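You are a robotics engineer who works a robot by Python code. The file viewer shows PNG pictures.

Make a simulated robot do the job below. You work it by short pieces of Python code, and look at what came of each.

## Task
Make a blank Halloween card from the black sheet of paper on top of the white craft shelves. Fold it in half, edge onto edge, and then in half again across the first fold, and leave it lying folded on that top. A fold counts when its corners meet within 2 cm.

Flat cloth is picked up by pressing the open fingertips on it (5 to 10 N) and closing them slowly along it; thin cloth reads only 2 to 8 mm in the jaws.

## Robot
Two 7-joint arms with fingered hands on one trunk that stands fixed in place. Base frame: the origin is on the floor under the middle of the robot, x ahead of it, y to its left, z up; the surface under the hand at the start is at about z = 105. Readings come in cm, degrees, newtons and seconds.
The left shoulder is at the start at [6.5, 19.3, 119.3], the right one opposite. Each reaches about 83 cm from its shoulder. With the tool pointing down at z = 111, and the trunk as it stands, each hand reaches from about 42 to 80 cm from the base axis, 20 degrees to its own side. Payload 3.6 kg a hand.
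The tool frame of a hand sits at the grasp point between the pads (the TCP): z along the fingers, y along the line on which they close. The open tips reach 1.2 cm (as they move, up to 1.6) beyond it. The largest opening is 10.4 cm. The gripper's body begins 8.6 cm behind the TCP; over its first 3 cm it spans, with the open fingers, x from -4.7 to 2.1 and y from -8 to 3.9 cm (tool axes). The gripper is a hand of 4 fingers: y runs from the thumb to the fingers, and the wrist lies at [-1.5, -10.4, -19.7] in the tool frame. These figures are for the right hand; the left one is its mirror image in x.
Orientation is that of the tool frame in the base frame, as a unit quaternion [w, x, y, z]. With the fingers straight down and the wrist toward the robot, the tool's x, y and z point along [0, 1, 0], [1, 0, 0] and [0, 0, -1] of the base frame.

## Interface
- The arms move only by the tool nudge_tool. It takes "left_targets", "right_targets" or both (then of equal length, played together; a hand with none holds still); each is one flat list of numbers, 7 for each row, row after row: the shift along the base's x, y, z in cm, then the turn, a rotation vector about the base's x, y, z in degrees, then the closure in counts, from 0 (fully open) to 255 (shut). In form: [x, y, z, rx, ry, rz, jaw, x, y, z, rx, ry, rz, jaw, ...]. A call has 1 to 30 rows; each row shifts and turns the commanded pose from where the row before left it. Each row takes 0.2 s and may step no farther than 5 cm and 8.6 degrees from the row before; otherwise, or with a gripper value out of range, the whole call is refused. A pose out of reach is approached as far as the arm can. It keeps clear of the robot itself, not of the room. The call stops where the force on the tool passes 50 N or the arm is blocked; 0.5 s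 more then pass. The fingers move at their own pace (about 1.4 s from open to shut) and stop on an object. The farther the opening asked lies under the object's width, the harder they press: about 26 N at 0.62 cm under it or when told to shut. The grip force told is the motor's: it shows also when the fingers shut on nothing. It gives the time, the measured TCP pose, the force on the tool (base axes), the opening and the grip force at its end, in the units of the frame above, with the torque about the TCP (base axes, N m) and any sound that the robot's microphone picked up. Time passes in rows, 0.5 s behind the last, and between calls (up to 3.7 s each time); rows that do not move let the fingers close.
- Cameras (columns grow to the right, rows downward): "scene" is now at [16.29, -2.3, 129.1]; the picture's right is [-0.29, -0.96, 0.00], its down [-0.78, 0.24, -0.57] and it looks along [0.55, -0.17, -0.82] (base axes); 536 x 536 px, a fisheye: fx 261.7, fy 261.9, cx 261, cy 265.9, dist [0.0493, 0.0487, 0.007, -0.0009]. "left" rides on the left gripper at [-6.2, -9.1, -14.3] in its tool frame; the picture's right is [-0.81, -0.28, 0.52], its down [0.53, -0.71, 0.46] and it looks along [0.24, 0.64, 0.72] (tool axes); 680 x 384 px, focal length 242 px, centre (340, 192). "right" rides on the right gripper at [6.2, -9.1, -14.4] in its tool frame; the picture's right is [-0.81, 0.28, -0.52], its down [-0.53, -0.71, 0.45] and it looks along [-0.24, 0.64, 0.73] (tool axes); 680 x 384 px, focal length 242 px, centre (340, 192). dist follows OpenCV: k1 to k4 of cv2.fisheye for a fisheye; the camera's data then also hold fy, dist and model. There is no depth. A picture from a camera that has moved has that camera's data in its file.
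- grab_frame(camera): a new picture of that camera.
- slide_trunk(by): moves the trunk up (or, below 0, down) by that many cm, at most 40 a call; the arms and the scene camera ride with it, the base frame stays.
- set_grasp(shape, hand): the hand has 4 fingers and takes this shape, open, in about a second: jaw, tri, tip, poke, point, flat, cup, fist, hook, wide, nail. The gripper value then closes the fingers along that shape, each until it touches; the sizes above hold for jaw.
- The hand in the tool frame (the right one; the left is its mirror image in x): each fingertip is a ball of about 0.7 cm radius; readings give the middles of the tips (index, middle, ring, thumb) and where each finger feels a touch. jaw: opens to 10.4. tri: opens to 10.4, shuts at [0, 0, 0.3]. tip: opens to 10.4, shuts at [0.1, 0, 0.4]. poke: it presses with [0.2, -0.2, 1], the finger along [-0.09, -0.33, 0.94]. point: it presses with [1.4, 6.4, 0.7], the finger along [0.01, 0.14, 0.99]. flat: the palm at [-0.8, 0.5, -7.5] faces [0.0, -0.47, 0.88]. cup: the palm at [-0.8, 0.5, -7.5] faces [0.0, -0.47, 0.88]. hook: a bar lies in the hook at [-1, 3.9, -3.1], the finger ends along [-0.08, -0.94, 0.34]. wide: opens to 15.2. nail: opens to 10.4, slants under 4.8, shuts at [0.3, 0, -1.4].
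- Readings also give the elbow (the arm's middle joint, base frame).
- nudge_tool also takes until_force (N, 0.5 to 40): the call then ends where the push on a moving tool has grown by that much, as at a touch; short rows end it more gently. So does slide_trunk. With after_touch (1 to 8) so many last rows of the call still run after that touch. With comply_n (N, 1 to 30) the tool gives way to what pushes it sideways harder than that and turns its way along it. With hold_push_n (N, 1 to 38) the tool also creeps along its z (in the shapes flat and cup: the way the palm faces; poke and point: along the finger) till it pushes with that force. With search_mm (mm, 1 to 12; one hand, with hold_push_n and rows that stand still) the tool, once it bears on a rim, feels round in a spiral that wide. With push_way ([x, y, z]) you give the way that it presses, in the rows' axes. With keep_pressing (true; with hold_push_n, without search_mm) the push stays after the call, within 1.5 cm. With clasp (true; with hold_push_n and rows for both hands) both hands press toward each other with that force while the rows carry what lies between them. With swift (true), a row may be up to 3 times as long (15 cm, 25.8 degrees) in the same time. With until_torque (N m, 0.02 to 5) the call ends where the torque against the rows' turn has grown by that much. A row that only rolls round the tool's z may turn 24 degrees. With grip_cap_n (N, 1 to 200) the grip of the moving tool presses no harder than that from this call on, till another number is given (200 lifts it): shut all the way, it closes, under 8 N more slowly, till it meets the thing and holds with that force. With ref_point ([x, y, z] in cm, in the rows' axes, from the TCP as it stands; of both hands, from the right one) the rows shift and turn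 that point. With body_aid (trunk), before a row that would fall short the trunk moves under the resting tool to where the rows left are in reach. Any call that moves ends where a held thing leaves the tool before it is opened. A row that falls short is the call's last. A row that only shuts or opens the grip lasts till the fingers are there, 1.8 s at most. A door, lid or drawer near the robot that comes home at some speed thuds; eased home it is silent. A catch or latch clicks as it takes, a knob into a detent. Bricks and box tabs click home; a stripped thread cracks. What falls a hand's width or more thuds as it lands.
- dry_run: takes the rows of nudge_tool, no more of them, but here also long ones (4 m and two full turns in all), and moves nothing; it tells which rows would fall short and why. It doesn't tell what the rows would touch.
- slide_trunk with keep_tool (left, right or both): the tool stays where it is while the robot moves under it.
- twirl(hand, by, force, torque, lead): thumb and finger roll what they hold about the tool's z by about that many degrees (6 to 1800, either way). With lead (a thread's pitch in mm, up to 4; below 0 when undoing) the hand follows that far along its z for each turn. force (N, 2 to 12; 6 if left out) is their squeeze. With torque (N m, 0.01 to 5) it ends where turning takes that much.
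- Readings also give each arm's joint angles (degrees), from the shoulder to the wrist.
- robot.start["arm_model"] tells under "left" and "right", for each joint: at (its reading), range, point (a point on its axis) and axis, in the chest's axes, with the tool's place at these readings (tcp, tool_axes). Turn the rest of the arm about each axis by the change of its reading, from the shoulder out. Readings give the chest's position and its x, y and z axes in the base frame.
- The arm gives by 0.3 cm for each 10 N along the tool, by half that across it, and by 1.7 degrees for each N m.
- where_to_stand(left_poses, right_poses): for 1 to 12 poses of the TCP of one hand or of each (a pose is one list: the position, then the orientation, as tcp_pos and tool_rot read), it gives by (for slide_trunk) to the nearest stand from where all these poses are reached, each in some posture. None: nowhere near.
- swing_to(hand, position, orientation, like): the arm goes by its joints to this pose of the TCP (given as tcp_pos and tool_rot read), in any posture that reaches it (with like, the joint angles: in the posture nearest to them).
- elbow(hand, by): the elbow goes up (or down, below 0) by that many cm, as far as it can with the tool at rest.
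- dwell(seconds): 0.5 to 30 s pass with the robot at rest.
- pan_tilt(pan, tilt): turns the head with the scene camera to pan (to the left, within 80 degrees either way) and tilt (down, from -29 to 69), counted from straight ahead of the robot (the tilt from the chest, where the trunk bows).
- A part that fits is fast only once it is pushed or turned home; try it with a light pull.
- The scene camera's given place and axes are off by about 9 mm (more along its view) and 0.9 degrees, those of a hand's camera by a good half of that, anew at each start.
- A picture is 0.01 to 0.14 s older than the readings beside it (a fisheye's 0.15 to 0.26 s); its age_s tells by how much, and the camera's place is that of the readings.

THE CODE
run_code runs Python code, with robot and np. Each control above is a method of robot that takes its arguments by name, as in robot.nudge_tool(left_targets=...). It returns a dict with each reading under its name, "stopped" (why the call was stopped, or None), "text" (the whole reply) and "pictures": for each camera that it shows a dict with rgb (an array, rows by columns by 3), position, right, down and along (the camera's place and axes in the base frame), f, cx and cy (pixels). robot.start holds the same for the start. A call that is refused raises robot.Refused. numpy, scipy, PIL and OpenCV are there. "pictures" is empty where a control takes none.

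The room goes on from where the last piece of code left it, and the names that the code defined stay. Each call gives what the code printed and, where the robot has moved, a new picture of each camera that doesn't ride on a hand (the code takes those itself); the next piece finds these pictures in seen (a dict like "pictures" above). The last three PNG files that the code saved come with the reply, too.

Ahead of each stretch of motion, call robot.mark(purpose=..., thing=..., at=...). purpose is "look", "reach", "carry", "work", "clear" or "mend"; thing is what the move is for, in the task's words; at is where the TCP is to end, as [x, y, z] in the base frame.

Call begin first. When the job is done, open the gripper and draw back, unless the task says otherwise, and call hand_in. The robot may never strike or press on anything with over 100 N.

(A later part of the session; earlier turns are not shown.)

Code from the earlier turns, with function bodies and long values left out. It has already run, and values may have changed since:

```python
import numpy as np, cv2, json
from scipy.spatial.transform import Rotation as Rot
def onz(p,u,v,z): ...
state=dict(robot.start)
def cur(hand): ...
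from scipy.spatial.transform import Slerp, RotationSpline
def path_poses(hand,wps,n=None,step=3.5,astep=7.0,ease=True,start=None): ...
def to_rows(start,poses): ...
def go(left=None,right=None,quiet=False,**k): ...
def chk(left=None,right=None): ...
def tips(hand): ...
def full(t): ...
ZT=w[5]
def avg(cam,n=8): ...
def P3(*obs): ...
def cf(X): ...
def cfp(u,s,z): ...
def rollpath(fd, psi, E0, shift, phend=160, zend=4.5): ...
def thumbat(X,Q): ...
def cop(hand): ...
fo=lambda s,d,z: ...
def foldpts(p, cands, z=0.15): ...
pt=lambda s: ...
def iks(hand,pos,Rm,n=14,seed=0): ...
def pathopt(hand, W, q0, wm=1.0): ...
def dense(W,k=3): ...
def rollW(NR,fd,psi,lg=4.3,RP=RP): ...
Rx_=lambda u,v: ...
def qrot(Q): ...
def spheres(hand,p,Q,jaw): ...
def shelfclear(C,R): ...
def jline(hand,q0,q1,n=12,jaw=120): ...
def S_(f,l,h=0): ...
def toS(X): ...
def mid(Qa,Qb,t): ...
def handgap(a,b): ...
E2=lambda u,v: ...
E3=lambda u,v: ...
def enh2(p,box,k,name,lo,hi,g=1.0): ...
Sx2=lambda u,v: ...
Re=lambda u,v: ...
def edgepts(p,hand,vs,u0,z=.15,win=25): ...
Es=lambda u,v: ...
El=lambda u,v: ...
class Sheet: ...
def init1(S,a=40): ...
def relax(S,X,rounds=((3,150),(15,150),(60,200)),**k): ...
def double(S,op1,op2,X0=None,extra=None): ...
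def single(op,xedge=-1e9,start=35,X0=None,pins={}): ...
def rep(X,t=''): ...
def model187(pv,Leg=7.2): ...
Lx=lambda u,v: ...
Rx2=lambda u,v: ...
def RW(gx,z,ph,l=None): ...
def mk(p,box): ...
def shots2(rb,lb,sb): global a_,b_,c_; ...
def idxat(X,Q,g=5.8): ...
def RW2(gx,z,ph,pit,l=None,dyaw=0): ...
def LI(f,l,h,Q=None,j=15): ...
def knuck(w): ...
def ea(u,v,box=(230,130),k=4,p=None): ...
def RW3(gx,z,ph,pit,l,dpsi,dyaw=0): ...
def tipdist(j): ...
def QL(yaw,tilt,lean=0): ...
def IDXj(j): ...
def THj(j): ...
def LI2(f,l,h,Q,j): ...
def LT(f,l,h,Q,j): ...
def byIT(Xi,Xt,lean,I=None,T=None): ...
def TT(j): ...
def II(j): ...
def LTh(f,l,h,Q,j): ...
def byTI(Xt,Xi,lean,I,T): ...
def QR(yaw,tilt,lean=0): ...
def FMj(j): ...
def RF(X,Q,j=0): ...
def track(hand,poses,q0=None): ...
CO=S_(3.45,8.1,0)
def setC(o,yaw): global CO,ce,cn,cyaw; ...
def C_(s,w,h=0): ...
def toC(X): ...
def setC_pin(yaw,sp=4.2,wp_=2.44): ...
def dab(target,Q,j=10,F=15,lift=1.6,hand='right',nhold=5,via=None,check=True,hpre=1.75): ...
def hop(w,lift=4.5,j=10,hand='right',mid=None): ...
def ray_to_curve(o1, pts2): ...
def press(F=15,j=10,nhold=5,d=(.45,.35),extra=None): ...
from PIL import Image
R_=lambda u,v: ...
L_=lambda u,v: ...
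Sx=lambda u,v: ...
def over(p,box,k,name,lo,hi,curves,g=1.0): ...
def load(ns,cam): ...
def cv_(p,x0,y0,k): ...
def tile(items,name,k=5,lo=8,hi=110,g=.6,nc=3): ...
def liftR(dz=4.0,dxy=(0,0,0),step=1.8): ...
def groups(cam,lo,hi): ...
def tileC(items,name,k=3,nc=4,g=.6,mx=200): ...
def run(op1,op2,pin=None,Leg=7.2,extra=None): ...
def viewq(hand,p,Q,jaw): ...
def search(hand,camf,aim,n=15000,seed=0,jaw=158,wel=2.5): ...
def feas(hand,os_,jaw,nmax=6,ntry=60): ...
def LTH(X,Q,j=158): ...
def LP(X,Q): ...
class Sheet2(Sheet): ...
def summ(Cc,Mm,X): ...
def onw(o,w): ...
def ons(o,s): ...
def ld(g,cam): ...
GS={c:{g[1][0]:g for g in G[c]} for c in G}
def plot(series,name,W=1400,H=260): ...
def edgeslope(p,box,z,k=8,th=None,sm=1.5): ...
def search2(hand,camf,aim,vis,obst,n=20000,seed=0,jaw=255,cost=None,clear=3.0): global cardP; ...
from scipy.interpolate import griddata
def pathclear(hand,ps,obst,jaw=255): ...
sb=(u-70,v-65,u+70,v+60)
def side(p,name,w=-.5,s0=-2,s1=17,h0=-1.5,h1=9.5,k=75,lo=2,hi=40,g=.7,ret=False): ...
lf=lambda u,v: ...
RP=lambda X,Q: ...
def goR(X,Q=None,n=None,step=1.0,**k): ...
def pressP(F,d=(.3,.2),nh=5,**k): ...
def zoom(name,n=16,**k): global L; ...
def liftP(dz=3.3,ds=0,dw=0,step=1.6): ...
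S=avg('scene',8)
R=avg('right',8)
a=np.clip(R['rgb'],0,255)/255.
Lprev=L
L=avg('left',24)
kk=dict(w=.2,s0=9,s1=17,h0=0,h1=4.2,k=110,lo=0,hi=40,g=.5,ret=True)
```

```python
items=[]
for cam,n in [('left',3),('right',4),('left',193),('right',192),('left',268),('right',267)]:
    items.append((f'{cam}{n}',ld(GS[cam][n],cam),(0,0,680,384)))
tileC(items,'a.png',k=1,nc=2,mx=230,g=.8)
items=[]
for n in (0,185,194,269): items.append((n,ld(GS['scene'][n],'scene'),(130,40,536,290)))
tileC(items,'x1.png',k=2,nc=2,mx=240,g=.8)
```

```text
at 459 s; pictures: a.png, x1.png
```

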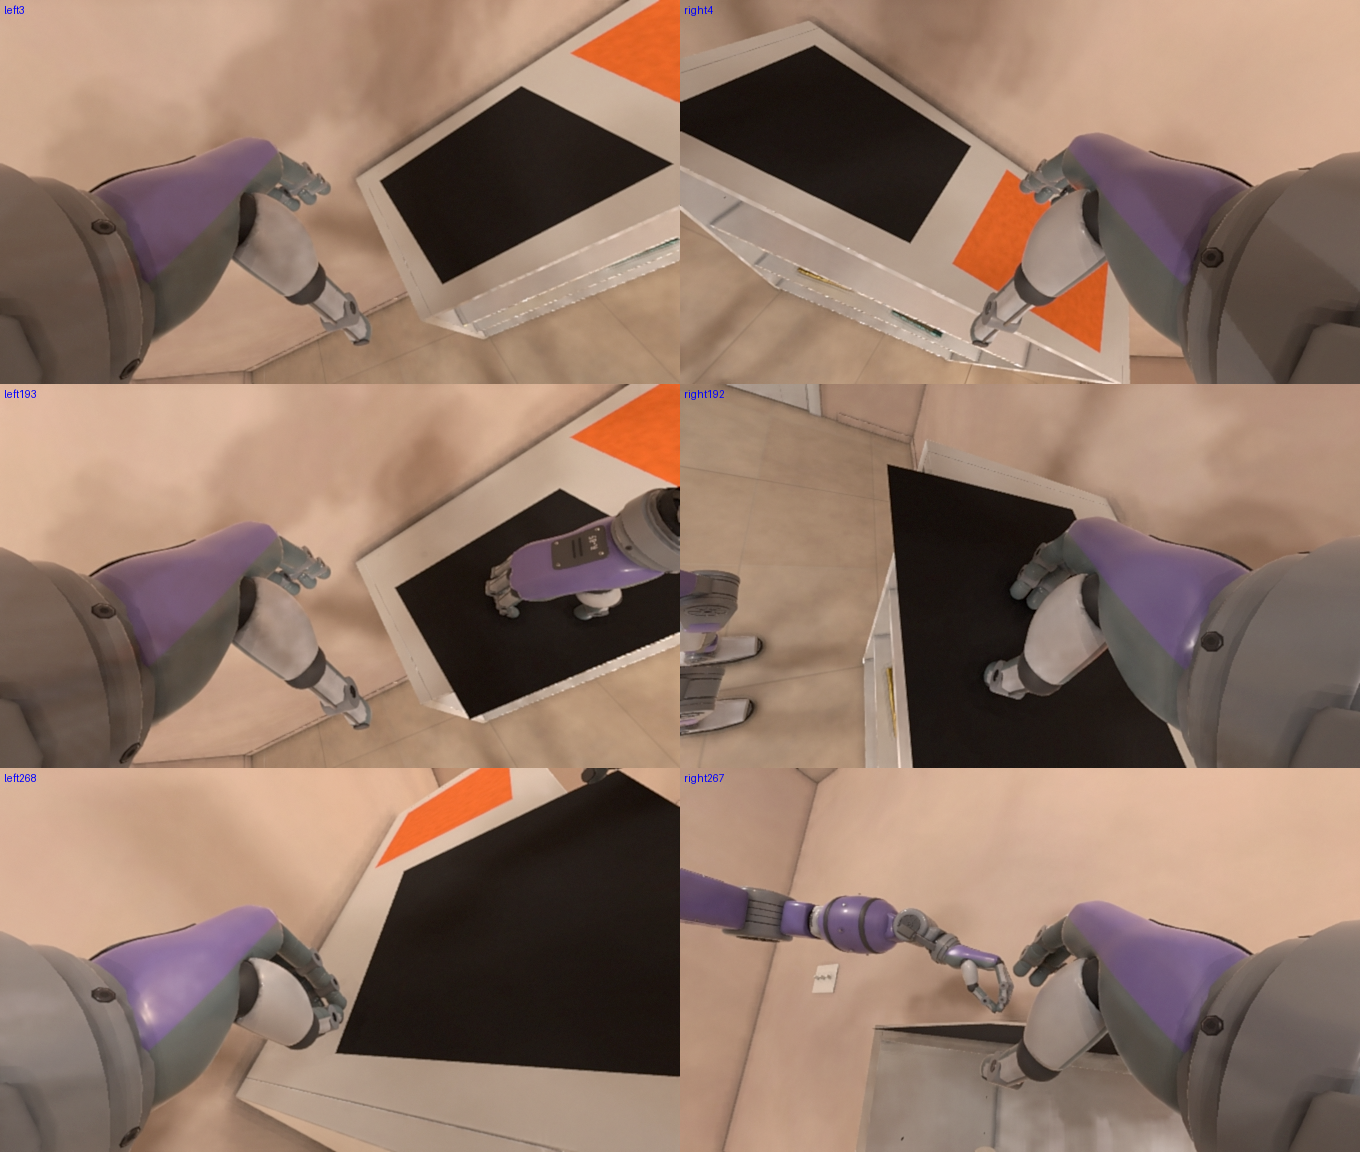

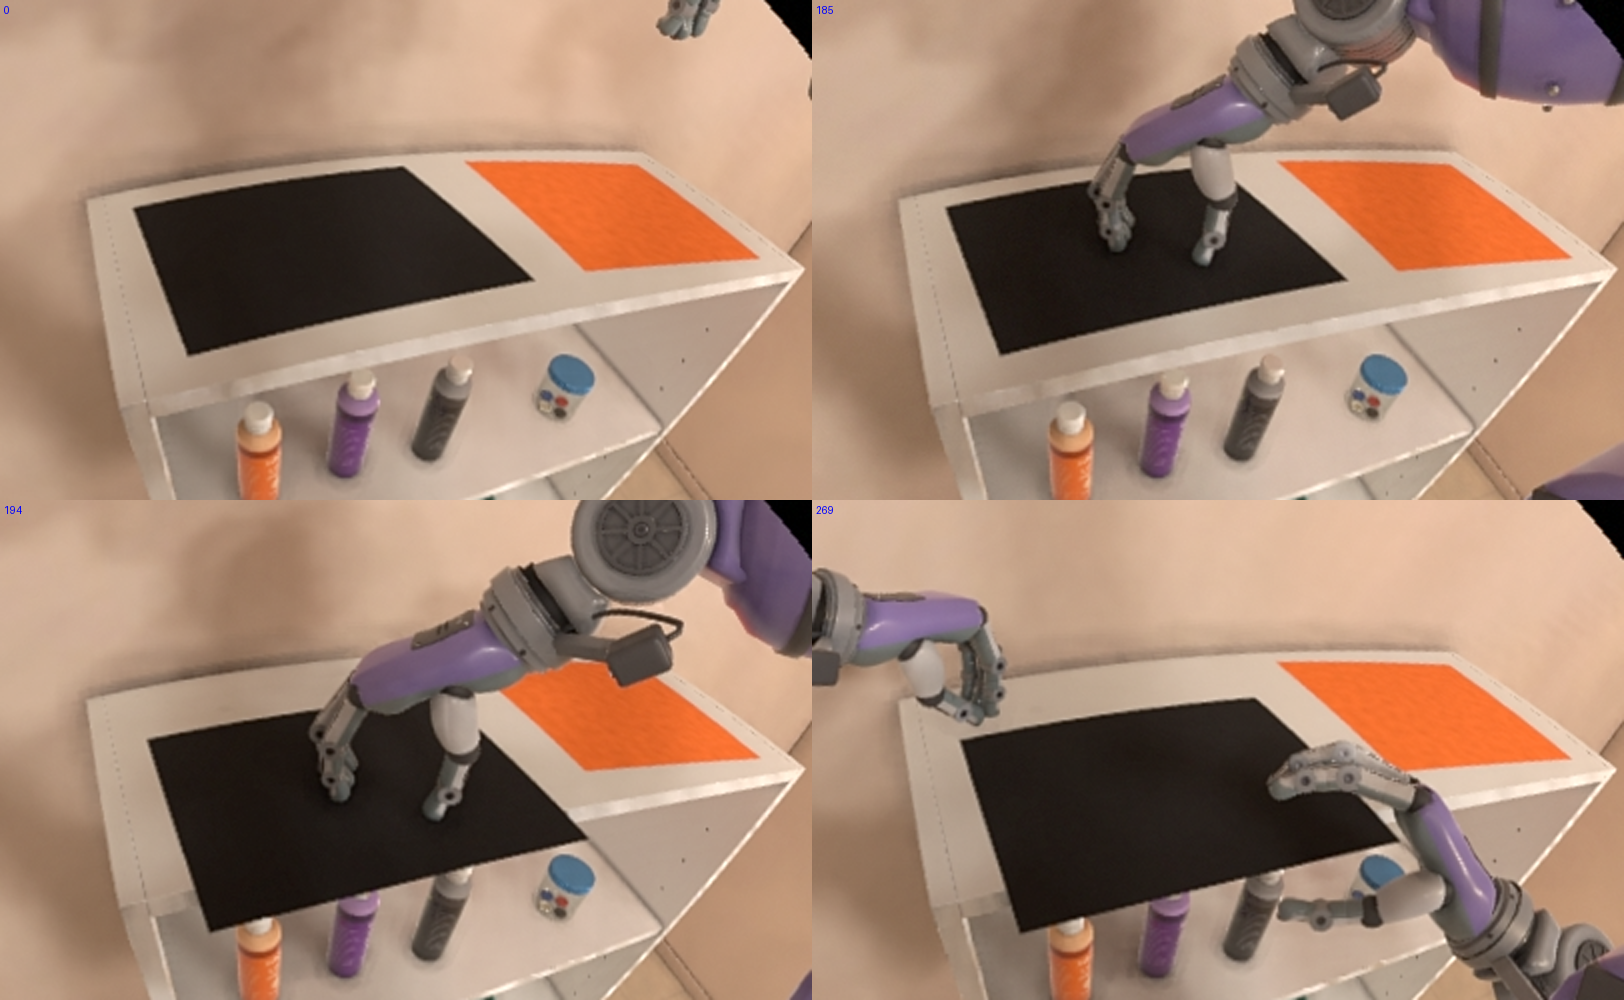

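```python
l3=ld(GS['left'][3],'left'); r4=ld(GS['right'][4],'right'); s0=ld(GS['scene'][0],'scene'); s0_=cv_(s0,130,40,2)
FL=P3((l3,380,181),(r4,814-680,45),s0_(133,209)); FR=P3((l3,521,86),(r4,971-680,147),s0_(404,166)); NR=P3((l3,674,164),(r4,910-680,243),s0_(536,280)); NL=P3((l3,443,284),s0_(188,356))
for x in (FL,FR,NR,NL): print(x)
d=lambda a,b:np.linalg.norm(a[0]-b[0]).round(2)
print(d(FL,FR),d(NL,NR),d(FL,NL),d(FR,NR))
S=avg('scene',8); enh2(S,sb,7,'s.png',10,130,.6)
R=avg('right',8); a=np.clip(R['rgb'],0,255)/255.; Image.fromarray(cv2.resize((a**0.55*255).astype(np.uint8),None,fx=2,fy=2,interpolation=cv2.INTER_CUBIC)).save('r.png')
enh2(L,(360,130,630,280),5,'l.png',0,90,.55)
```

```text
(array([ 64.71,  -4.46, 104.75]), [0.06, 0.06, 0.03])
(array([ 65.91, -34.97, 104.65]), [0.09, 0.08, 0.08])
(array([ 42.99, -35.65, 104.85]), [0.06, 0.06, 0.03])
(array([ 42.  ,  -5.22, 104.86]), [0.03, 0.03])
30.53 30.45 22.72 22.93
at 459 s; pictures: s.png, r.png, l.png
```

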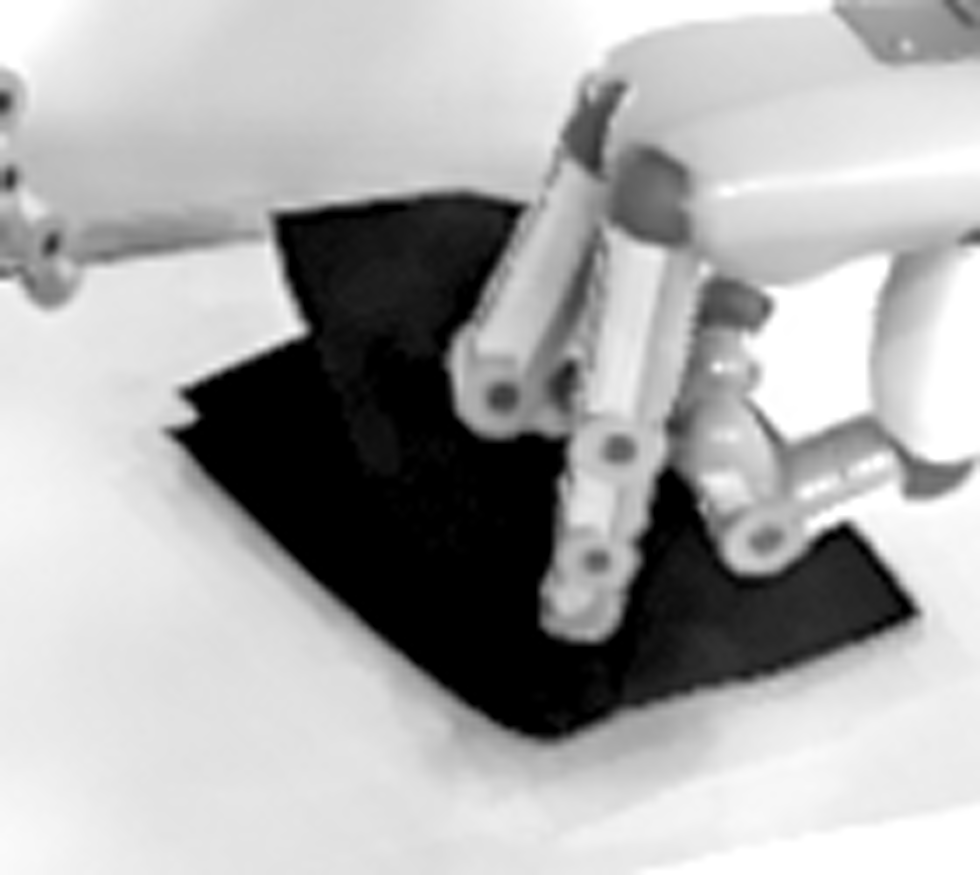

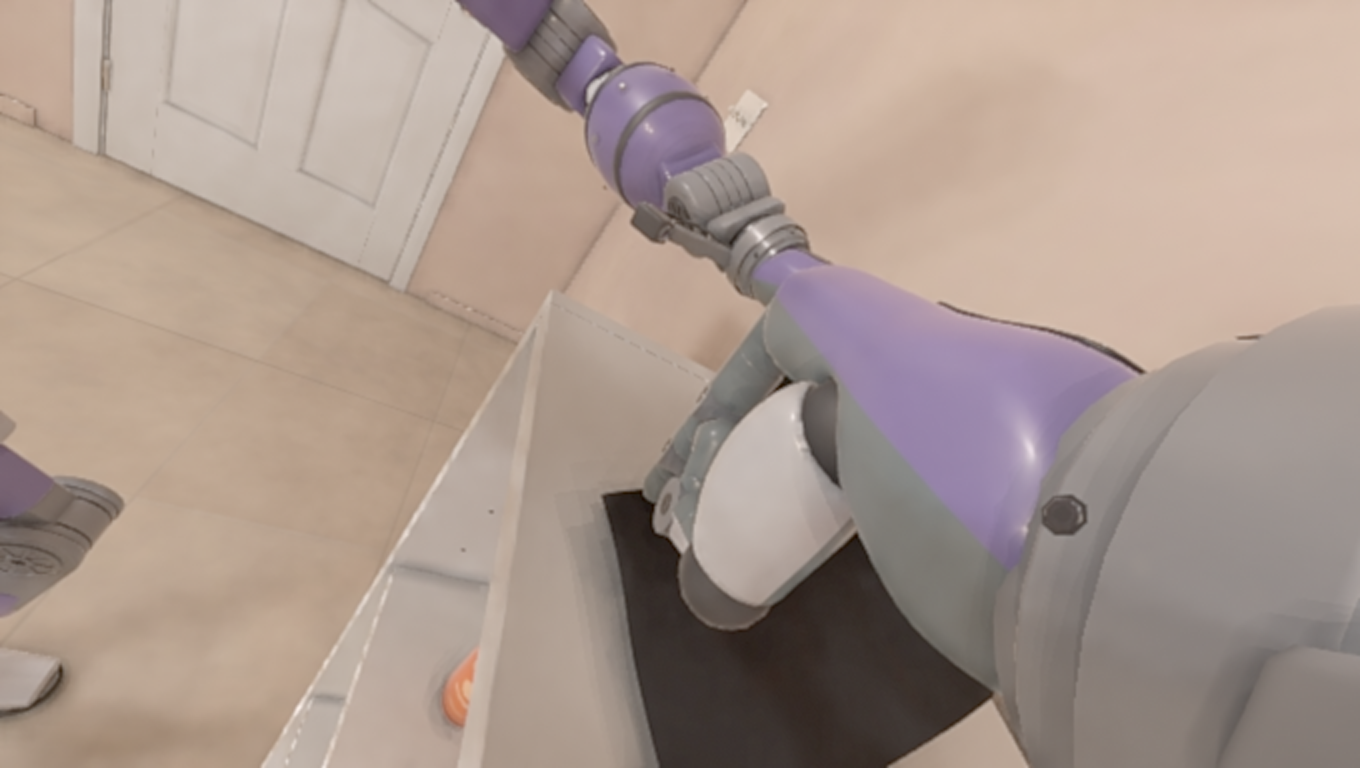

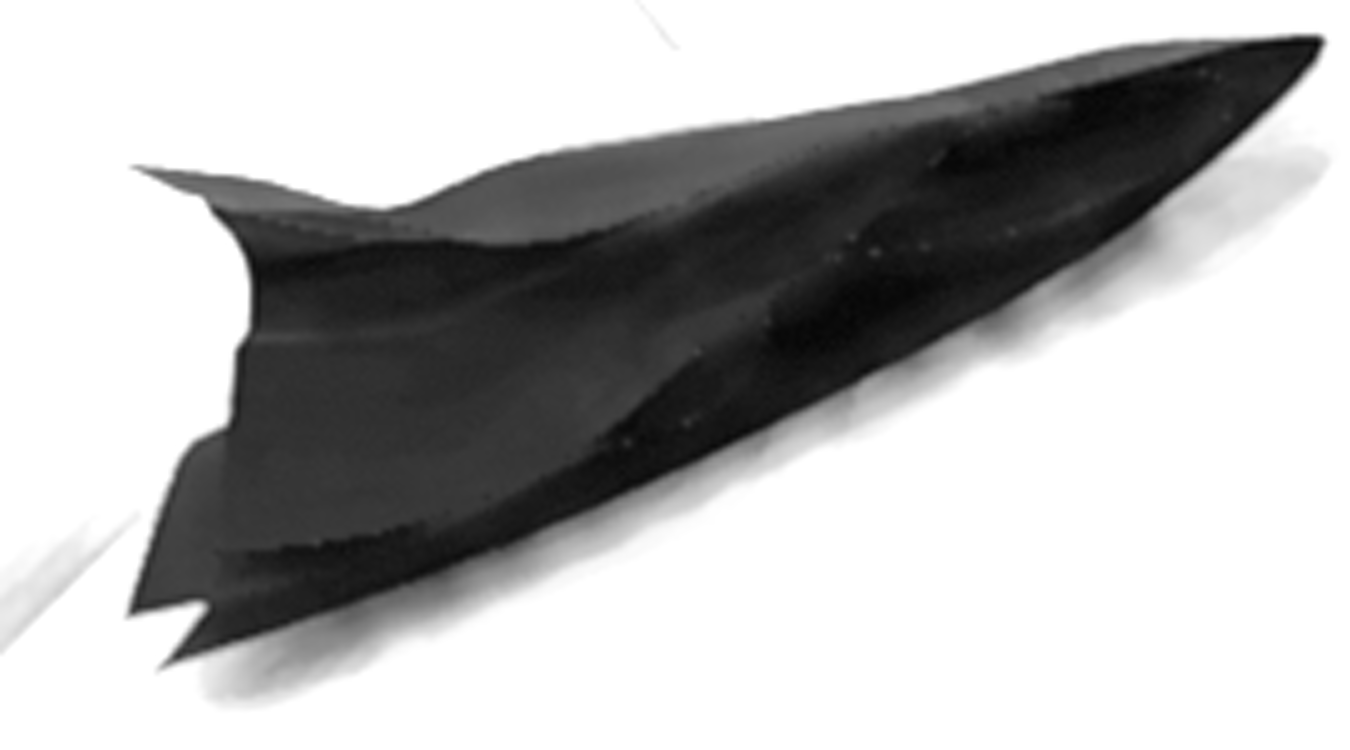

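```python
s_=cv_(S,sb[0],sb[1],7); l5=cv_(L,360,130,5); rf=lambda u,v:(R,u/2-.25,v/2-.25)
M={}
for nm,obs in [('c4',(s_(272,214),l5(128,165))),('c2',(s_(177,393),l5(128,615))),('c1',(s_(162,432),l5(158,670))),('nose',(l5(1326,38),rf(602,494))),('nose3',(l5(1326,38),rf(602,494),s_(560,738)))]:
    X,e=P3(*obs); M[nm]=X; print(nm,X.round(2),toC(X),e)
for h in (0,.3,.6,1): 
    A=onz(*s_(920,610),ZT+h); print(h,A.round(2),np.linalg.norm(A-M['nose']).round(2))
print(np.linalg.norm(M['c1']-M['nose']),np.linalg.norm(M['c2']-M['nose']),np.linalg.norm(M['c4']-M['nose']))
```

```text
c4 [ 52.6  -14.13 112.77] [ 5.41 -0.14  8.  ] [0.1, 0.1]
c2 [ 56.58 -12.89 106.8 ] [ 1.41 -1.34  2.03] [0.07, 0.07]
c1 [ 56.29 -12.39 105.96] [ 1.71 -1.85  1.18] [0.08, 0.08]
nose [ 41.81 -16.45 106.14] [16.23  2.06  1.37] [0.06, 0.06]
nose3 [ 41.78 -16.51 106.15] [16.25  2.12  1.38] [0.07, 0.06, 0.04]
0 [ 45.56 -27.9  104.77] 12.13
0.3 [ 45.19 -27.58 105.07] 11.69
0.6 [ 44.83 -27.26 105.37] 11.26
1 [ 44.35 -26.84 105.77] 10.7
15.038818960846273 15.21269913277489 12.876106019003277
at 459 s; pictures: none, as the robot has not moved
```

```python
setC([56.29,-12.39,ZT],15.8); print(CO,C_(15.1,11),{k:toC(v) for k,v in M.items()})
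PK=[((.24,.36,.42),.8),((.4,1.0,-1.5),.9),((.65,1.9,-4.0),.95),((.8,2.4,-6.3),.9),((.9,2.9,-8.6),1.2),
    ((-.84,-.23,-4.37),.8),((-1.2,2.8,-4.0),1.0),((-1.0,.6,-3.1),.9),((-2.52,-.67,-5.1),.8),((-3.3,2.6,-4.4),1.0),((-2.8,.4,-3.7),.9),((-3.5,2.9,-8.6),1.2),
    ((1.09,-.13,-3.86),.8),((1.3,-2.3,-3.4),1.0),((1,-4.2,-6.3),1.3),((0,-3.3,-9),2.2),((-1.3,-1,-11.5),3.5),((-1.4,-5.5,-15),3.8),((-1.5,-10.4,-19.7),4.6),((6.2,-9.1,-14.4),2.8)]
def sphP(hand,p,Q):
    sx=np.array([1 if hand=='right' else -1,1,1]); return np.array([p+Q@(np.array(s[0])*sx) for s in PK]),np.array([s[1] for s in PK])
def gapP(a,b):
    C1,R1=sphP('left',*a[:2]); C2,R2=sphP('right',*b[:2]); D=np.linalg.norm(C1[:,None]-C2[None],axis=2)-R1[:,None]-R2[None]; return float(D.min().round(1))
FTL=np.array(state['left_fingertips'][0]); print(FTL)
LP=lambda X,Q:(np.array(X)-Q@FTL,Q,0)
fR=np.array([-.09,-.33,.94])
QLd=QL(-65,26,0)
for yaw,tilt,lean in [(16,20,48),(30,25,45),(45,30,40),(45,35,45),(60,35,35),(60,40,45),(75,40,30),(30,20,52)]:
    Q=QR(yaw,tilt,lean); pose=RP(C_(4,9.8,1.0),Q); C,Rr=sphP('right',*pose[:2]); f=Q@fR
    fc=np.array([-f@ce,-f@cn,f[2]]); hr=1+(11.5-9.8)*fc[2]/fc[1]
    cl=(C[2:,2]-Rr[2:]-ZT); 
    ik=iks('right',pose[0],Q,n=5)[0]
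    print((yaw,tilt,lean),'dir',fc.round(2),'h at ridge',round(hr,1),'clear',cl.min().round(1),cl.argmin()+2,'cam',toC(C[-1]),'gap',gapP(LP(C_(11.4,7.5,1),QLd),pose),gapP(LP(C_(8.5,7.5,1),QLd),pose),ik[0].round(),round(ik[1],2))
C,Rr=sphP('left',*LP(C_(11.4,7.5,1),QLd)[:2]); print([toC(c) for c in C[[7,9,13,14,18,19]]])
print(Rot.from_matrix(cur('left')[1]@QLd.T).as_rotvec(degrees=True))
```

```text
[ 56.29 -12.39 104.77] [ 44.76 -27.09 104.77] {'c4': array([4.02, 0.67, 8.  ]), 'c2': array([-0.15,  0.56,  2.03]), 'c1': array([0.  , 0.  , 1.18]), 'nose': array([15.04, -0.04,  1.37]), 'nose3': array([15.08,  0.01,  1.38])}
[-0.15  0.09  0.34]
(16, 20, 48) dir [-0.01 -0.68 -0.73] h at ridge 2.8 clear 0.4 10 cam [17.94 13.81 12.58] gap 2.7 1.8 [146.  -6. 133. 105. -62. -96. -86.] 0.0
(30, 25, 45) dir [ 0.06 -0.64 -0.76] h at ridge 3.0 clear 0.6 10 cam [17.78 15.82 11.88] gap 3.2 2.4 [ 144.   -2.  134.   97.  -68. -100.  -91.] 0.0
(45, 30, 40) dir [ 0.11 -0.58 -0.81] h at ridge 3.4 clear 0.9 10 cam [17.31 17.97 11.04] gap 3.9 3.0 [-27. 121.  26.  86.  26.  46. 109.] 0.0
(45, 35, 45) dir [ 0.07 -0.67 -0.74] h at ridge 2.9 clear 0.4 10 cam [17.92 18.19  9.96] gap 4.0 2.9 [-28. 120.  24.  88.  35.  46. 104.] 0.0
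(60, 35, 35) dir [ 0.14 -0.53 -0.84] h at ridge 3.7 clear 1.1 10 cam [16.37 20.39  9.92] gap 4.6 3.4 [105.  64. -83.  74. -18.  61. 129.] 0.0
(60, 40, 45) dir [ 0.16 -0.67 -0.72] h at ridge 2.8 clear 0.2 10 cam [16.36 21.14  8.94] gap 4.9 3.4 [103.  65. -85.  73.  -9.  60. 131.] 0.0
(75, 40, 30) dir [ 0.15 -0.5  -0.85] h at ridge 3.9 clear 1.3 10 cam [14.76 22.91  8.55] gap 4.8 3.4 [104.  55. -80.  58. -16.  78. 118.] 0.0
(30, 20, 52) dir [ 0.17 -0.71 -0.68] h at ridge 2.6 clear 0.1 10 cam [16.37 17.83 12.28] gap 3.7 2.9 [ 142.    1.  134.   89.  -72. -102.  -82.] 0.0
[array([10.43,  6.28,  4.32]), array([7.97, 7.12, 6.36]), array([13.14,  3.94,  3.31]), array([13.32,  0.96,  5.09]), array([ 12.68, -10.74,  14.41]), array([19.73, -6.06, 10.22])]
[-23.39 -15.04   1.95]
at 459 s; pictures: none, as the robot has not moved
```

```python
kp=np.array([(15.1,11.1,.6),(15.1,0,1.4),(15.1,5,1.0),(2.2,11.6,5.2),(4.0,.7,8.0),(3,6,7.4),(9,.3,4.0),(9,5,4.3),(8,11.4,3),(12,0,3.0),(-.2,10.9,1.2),(-.15,0,2.1),(7,-.2,1.5)])
gs,gw=np.meshgrid(np.arange(0,15.2,1),np.arange(0,11.7,1)); gh=griddata(kp[:,:2],kp[:,2],(gs,gw)); m=~np.isnan(gh)
cardAll=np.array([C_(a,b,c) for a,b,c in zip(gs[m],gw[m],gh[m])]+[C_(*x) for x in kp])
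def clearP(hand,ps,obst=None):
    obst=cardAll if obst is None else obst; out=[]
    for x in ps:
        C,Rr=sphP(hand,x[0],x[1]); out.append((float((np.linalg.norm(C[:,None]-obst[None],axis=2)-Rr[:,None]).min().round(1)),float(shelfclear(C,Rr)[0].round(1))))
    return out
print(toC(tips('right')[0]))
for ang in [(40,26,38),(30,22,40),(50,30,38)]:
    Qpin=QR(*ang); Q0=cur('right')[1]; sl=Slerp([0,1],Rot.from_matrix([Q0,Qpin]))
    wps=[RP(C_(15.5,4.5,5.2),sl(.08).as_matrix()),RP(C_(13.5,12.5,5.3),sl(.55).as_matrix()),RP(C_(7,14.8,4.2),sl(.92).as_matrix()),RP(C_(4.2,14.2,3.0),Qpin)]
    st,ps=path_poses('right',wps,step=3.2); rows=to_rows(st,ps)
    st2,ps2=path_poses('right',[RP(C_(4,11,2.2),Qpin),RP(C_(4,9.8,1.0),Qpin)],start=ps[-1][:2],step=1.5)
    f=Qpin@fR; print(ang,np.round([-f@ce,-f@cn,f[2]],2),len(rows),clearP('right',ps),full(chk(right=rows+to_rows(st2,ps2)))[:160],track('right',[x[:2] for x in ps+ps2])[-1])
```

```text
[14.2   0.97  3.74]
(40, 26, 38) [ 0.12 -0.54 -0.84] 12 [(2.0, 3.7), (2.9, 4.3), (3.3, 4.4), (3.4, 4.4), (3.4, 4.5), (3.4, 4.5), (3.3, 4.5), (3.0, 4.3), (2.6, 3.9), (2.8, 3.5), (2.9, 2.9), (2.8, 2.2)] every row is in reach (array([-52., 109.,  69.,  90., 163., -40., -40.]), np.float64(0.0))
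(30, 22, 40) [ 0.1  -0.56 -0.82] 13 [(2.0, 3.7), (2.9, 4.3), (3.3, 4.4), (3.4, 4.4), (3.4, 4.5), (3.4, 4.5), (3.4, 4.5), (3.2, 4.4), (3.0, 4.2), (2.6, 3.9), (2.8, 3.5), (2.9, 2.9), (2.8, 2.2)] every row is in reach (array([-42., 107.,  58.,  96., 159., -31., -29.]), np.float64(0.0))
(50, 30, 38) [ 0.15 -0.54 -0.83] 11 [(2.0, 3.7), (3.0, 4.4), (3.3, 4.4), (3.4, 4.5), (3.4, 4.5), (3.4, 4.5), (3.1, 4.4), (2.7, 4.0), (2.7, 3.5), (3.0, 2.9), (2.8, 2.2)] every row is in reach (array([-65., 112.,  84.,  82., 164., -51., -45.]), np.float64(0.0))
at 459 s; pictures: scene
```

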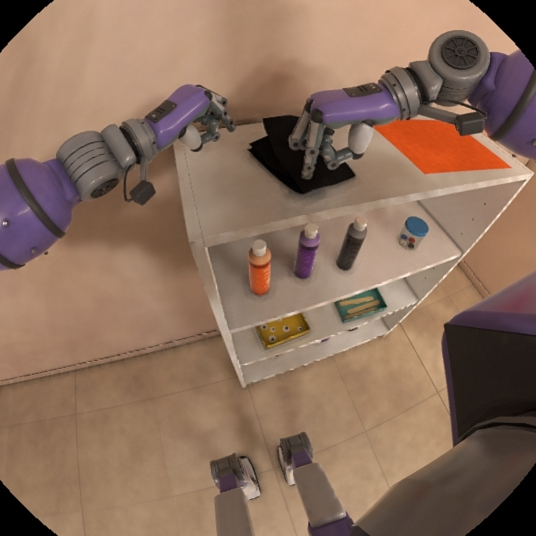

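```python
Qpin=QR(38,27,41); Q0=cur('right')[1]; sl=Slerp([0,1],Rot.from_matrix([Q0,Qpin]))
wps=[RP(C_(15.0,4.5,5.3),sl(.08).as_matrix()),RP(C_(13.0,12.5,5.3),sl(.55).as_matrix()),RP(C_(7,14.8,4.2),sl(.92).as_matrix()),RP(C_(4.2,14.2,3.0),Qpin)]
st,ps=path_poses('right',wps,step=3.2); rows=to_rows(st,ps); print(full(chk(right=rows)))
robot.mark(purpose='reach',thing='lower half of the folded sheet',at=[float(x) for x in RP(C_(4,9.8,1.0),Qpin)[0].round(1)])
r=go(right=rows); print(toC(tips('right')[0]))
def big(p,name,g=.55):
    a=np.clip(p['rgb'],0,255)/255.; Image.fromarray(cv2.resize((a**g*255).astype(np.uint8),None,fx=2,fy=2,interpolation=cv2.INTER_CUBIC)).save(name)
S=avg('scene',8); L=avg('left',12); R=avg('right',12)
enh2(S,sb,7,'s.png',10,130,.6); big(R,'r.png'); side(L,'a.png',w=0,lo=0,hi=60,g=.55)
```

```text
every row is in reach
t 461.6 stopped None
  right [55.91, -27.7, 107.87] [-0.214, 0.474, 0.781, 0.347] F [0.1, 0.9, -0.1] gap 0.0 0.1 q [-53.1, 107.9, 72.0, 82.0, 164.9, -46.8, -37.6]
   > right joints allow a turn about the tool's z of: [160.0, -10.0]
[ 4.42 14.21  3.06]
at 462 s; pictures: scene, s.png, r.png, a.png
```

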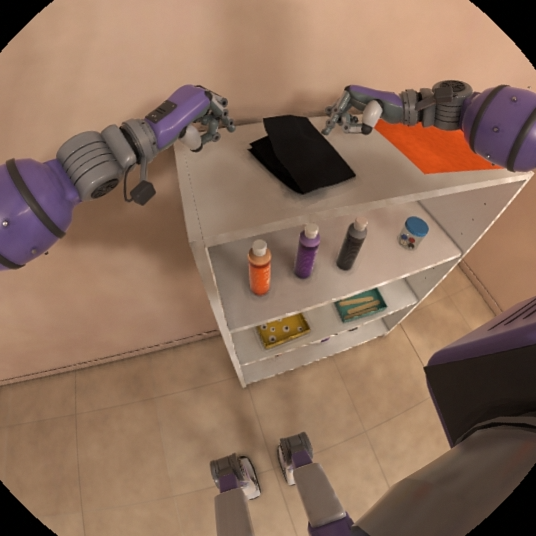

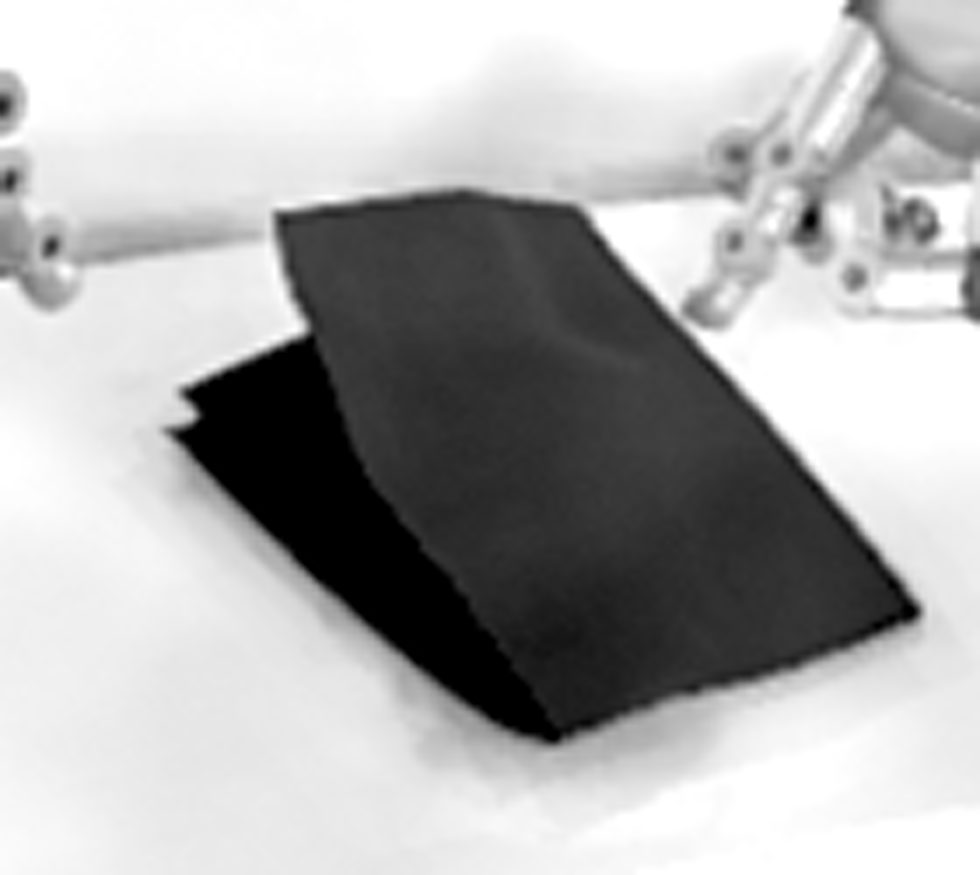

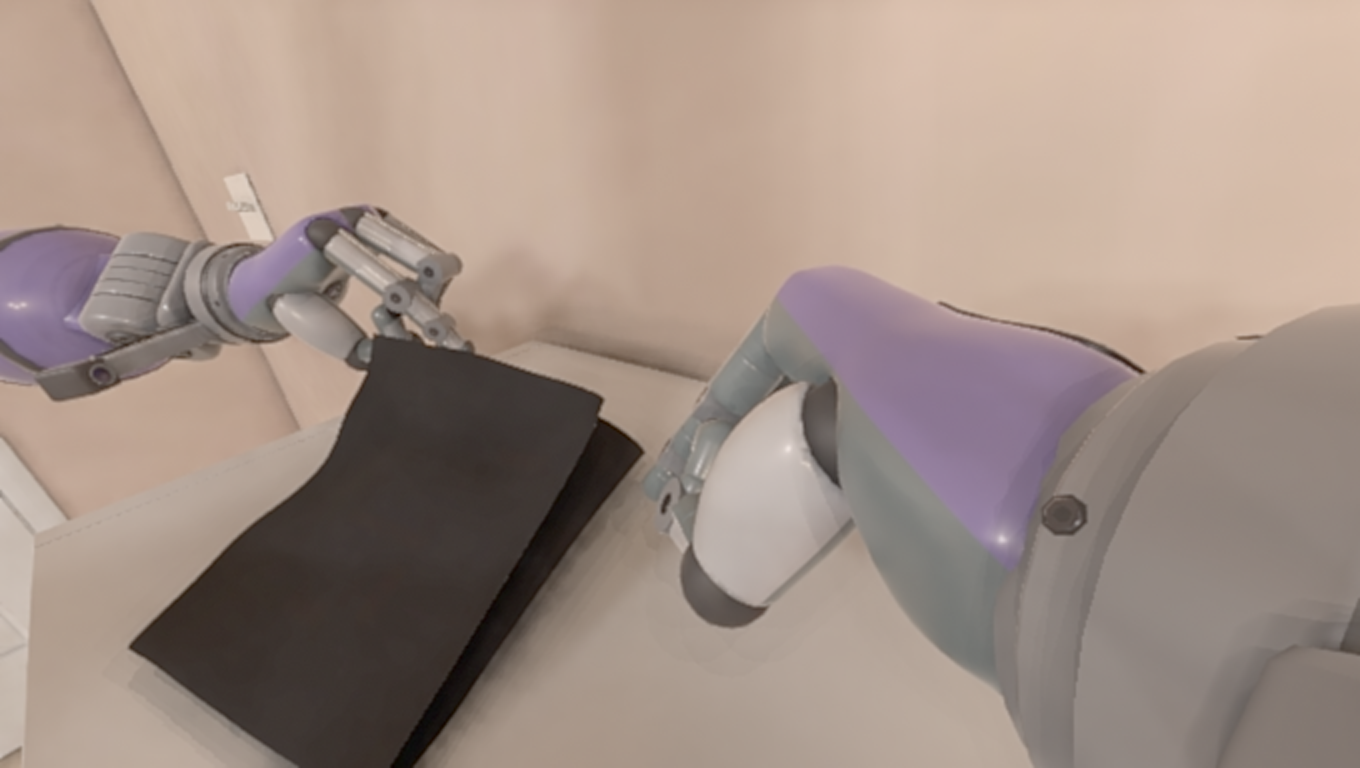

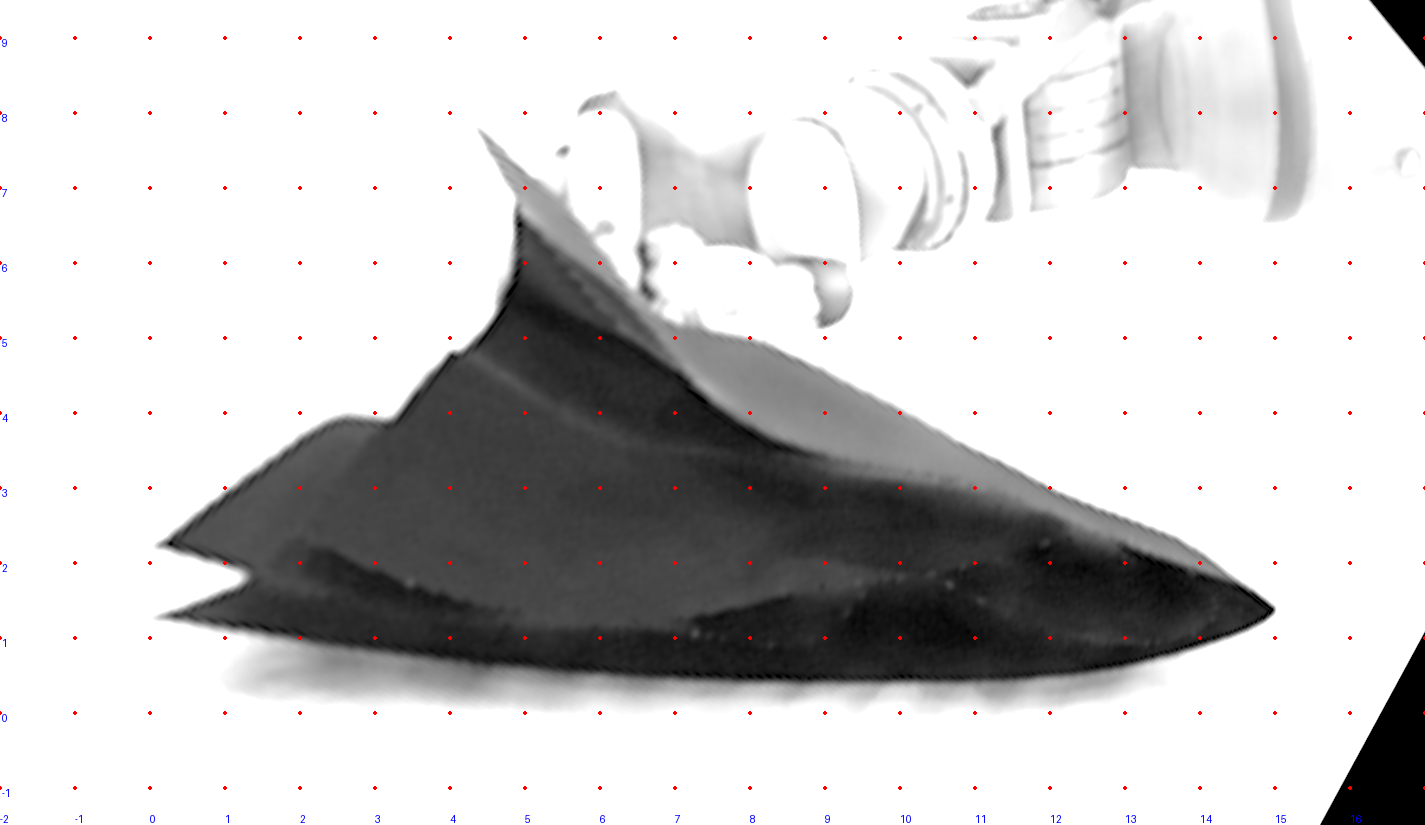

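```python
s_=cv_(S,sb[0],sb[1],7); rf=lambda u,v:(R,u/2-.25,v/2-.25)
for nm,obs in [('tfr',(s_(582,206),rf(604,400))),('c4',(s_(272,214),rf(374,336))),('nose',(s_(560,738),rf(128,648)))]:
    X,e=P3(*obs); M[nm]=X; print(nm,X.round(2),toC(X),e)
for h in (0,.5,1,1.5,2): print(h,toC(onz(*rf(644,452),ZT+h)),toC(onz(*rf(530,600),ZT+h)),toC(onz(*rf(410,766),ZT+h)))
enh2(R,(230,160,380,330),7,'a.png',10,140,.6)
```

```text
tfr [ 56.9  -23.69 110.15] [ 2.49 11.04  5.37] [0.15, 0.15]
c4 [ 52.48 -14.06 112.89] [4.12 0.57 8.12] [0.03, 0.03]
nose [ 41.71 -16.51 106.2 ] [15.15 -0.    1.42] [0.01, 0.01]
0 [-1.41 10.16  0.  ] [ 8.48 10.47  0.  ] [13.98 10.85  0.  ]
0.5 [-0.73 10.57  0.5 ] [ 8.8  10.87  0.5 ] [14.1  11.24  0.5 ]
1 [-0.06 10.98  1.  ] [ 9.13 11.27  1.  ] [14.23 11.62  1.  ]
1.5 [ 0.62 11.39  1.5 ] [ 9.45 11.66  1.5 ] [14.35 12.01  1.5 ]
2 [ 1.29 11.8   2.  ] [ 9.77 12.06  2.  ] [14.48 12.39  2.  ]
at 462 s; pictures: a.png
```

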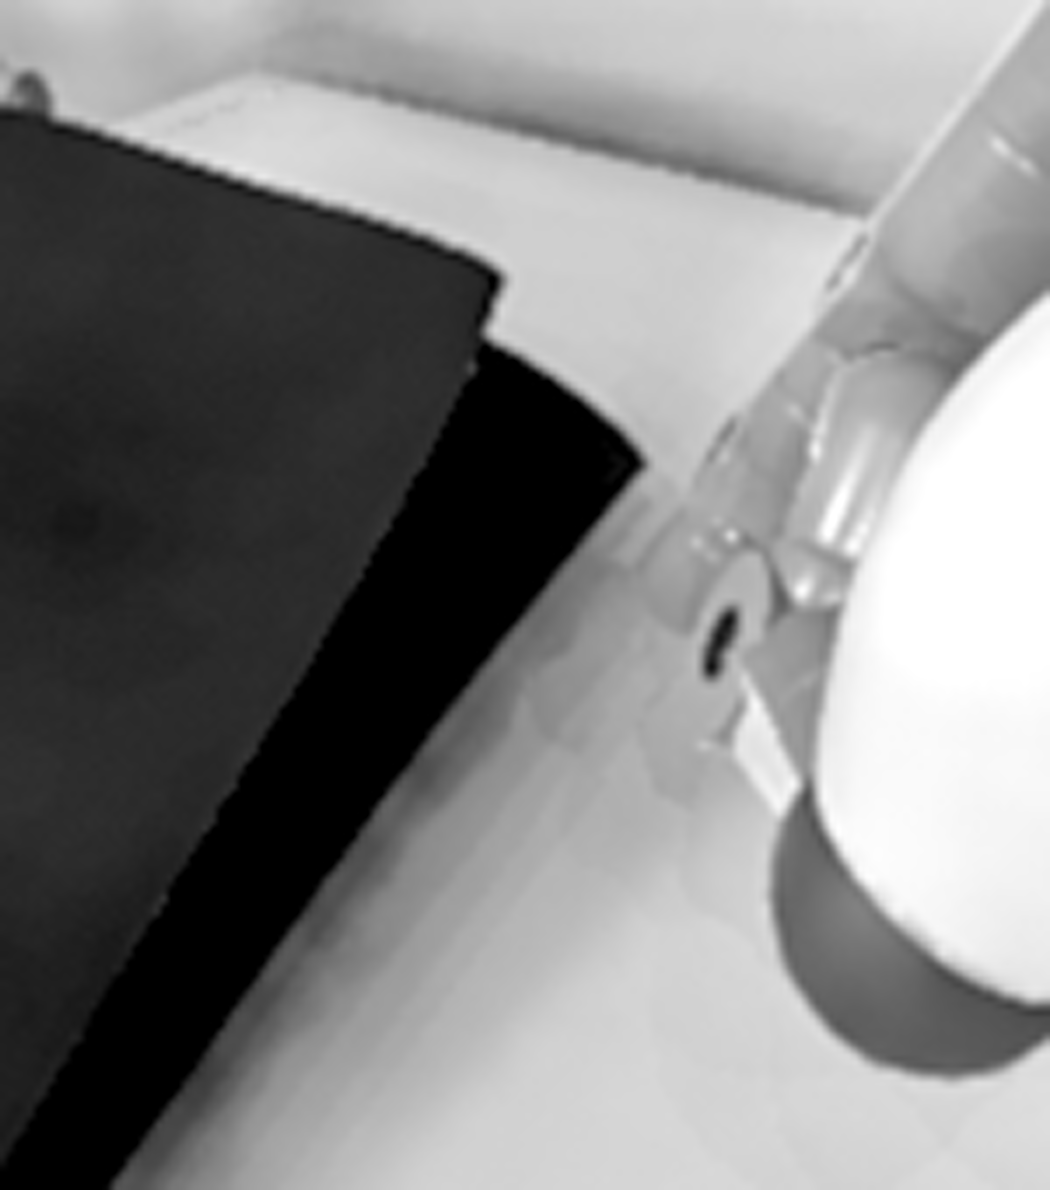

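```python
Q0=cur('left')[1]; sl=Slerp([0,1],Rot.from_matrix([Q0,QLd])); print(toC(tips('left')[0]))
wl=[LP(C_(4,-4.2,6.0),sl(.3).as_matrix()),LP(C_(11.3,-1.5,6.5),sl(.75).as_matrix()),LP(C_(11.5,6.8,5.4),QLd)]
stl,pl=path_poses('left',wl,step=3.0); rl=to_rows(stl,pl)
wr=[RP(C_(4.2,11.3,2.9),Qpin),RP(C_(4.2,10.0,1.5),Qpin)]
str_,pr=path_poses('right',wr,n=len(rl)); rr=to_rows(str_,pr)
print(len(rl),clearP('left',pl),[gapP(a,b) for a,b in zip(pl,pr)]); print(chk(left=rl,right=rr)[:400])
```

```text
[-2.05 -1.59  5.08]
11 [(3.1, 4.6), (3.3, 5.0), (3.9, 5.2), (4.3, 5.4), (3.9, 5.6), (3.2, 5.8), (2.8, 5.8), (2.4, 5.6), (2.2, 5.3), (1.9, 5.0), (1.6, 4.6)] [15.3, 15.2, 15.2, 15.2, 14.8, 14.0, 12.7, 10.7, 8.6, 6.6, 4.7]
every row is in reach
left fingertips at the last pose, as now bent (base frame): [[46.9, -22.0, 110.1], [46.8, -19.2, 114.5], [48.0, -17.9, 115.0], [45.6, -20.1, 113.9]]
right fingertips at the last pose, as now bent (base frame): [[54.8, -23.3, 106.3], [54.9, -27.8, 108.8], [55.3, -29.5, 108.2], [54.2, -26.5, 109.4]]
at 462 s; pictures: scene
```

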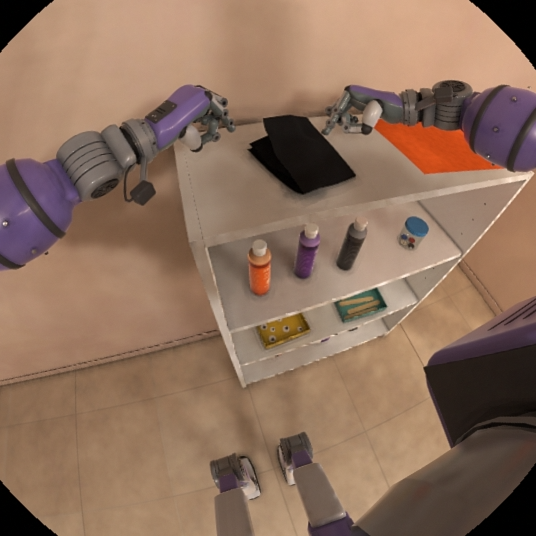

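```python
robot.mark(purpose='reach',thing='both halves of the folded sheet',at=[float(x) for x in pl[-1][0].round(1)])
r=go(left=rl,right=rr); print(toC(tips('left')[0]),toC(tips('right')[0]))
pressP(8,d=(.3,.2),nh=4); print(state.get('right_touch'),state['right_fingertips'], toC(cop('right')))
def views(n=8):
    global S,L,R
    S=avg('scene',n); L=avg('left',n); R=avg('right',n)
    enh2(S,sb,7,'s.png',10,130,.6); big(R,'r.png'); big(L,'l.png')
views()
```

```text
t 464.3 stopped None
  left [47.0, -21.75, 110.29] [0.218, 0.952, 0.211, 0.048] F [-0.3, -0.4, 0.7] gap 0.0 0.1 q [123.6, 13.9, -89.5, 102.8, -120.8, 36.1, -136.2]
  right [54.9, -23.74, 106.36] [-0.209, 0.473, 0.782, 0.348] F [0.3, 0.6, 1.2] gap 0.0 0.1 q [-56.1, 106.7, 73.6, 91.4, 162.7, -37.9, -36.4]
   > left joints allow a turn about the tool's z of: [10.0, -130.0]
   > right joints allow a turn about the tool's z of: [170.0, 0.0]
[11.6   6.73  5.25] [ 4.31 10.13  1.55]
465.8 None [-0.65, 0.31, 9.55] [0.1, -1.0, 0.4] [ 4.43 10.12  0.97]
[[-0.24, 0.41, 0.98], None, None, None] [[0.23, 0.12, 0.35], [-0.87, -0.28, -4.69], [-2.53, -0.66, -5.56], [0.58, -0.32, -4.14]] [ 3.85 10.39  0.2 ]
at 466 s; pictures: scene, s.png, r.png, l.png
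```

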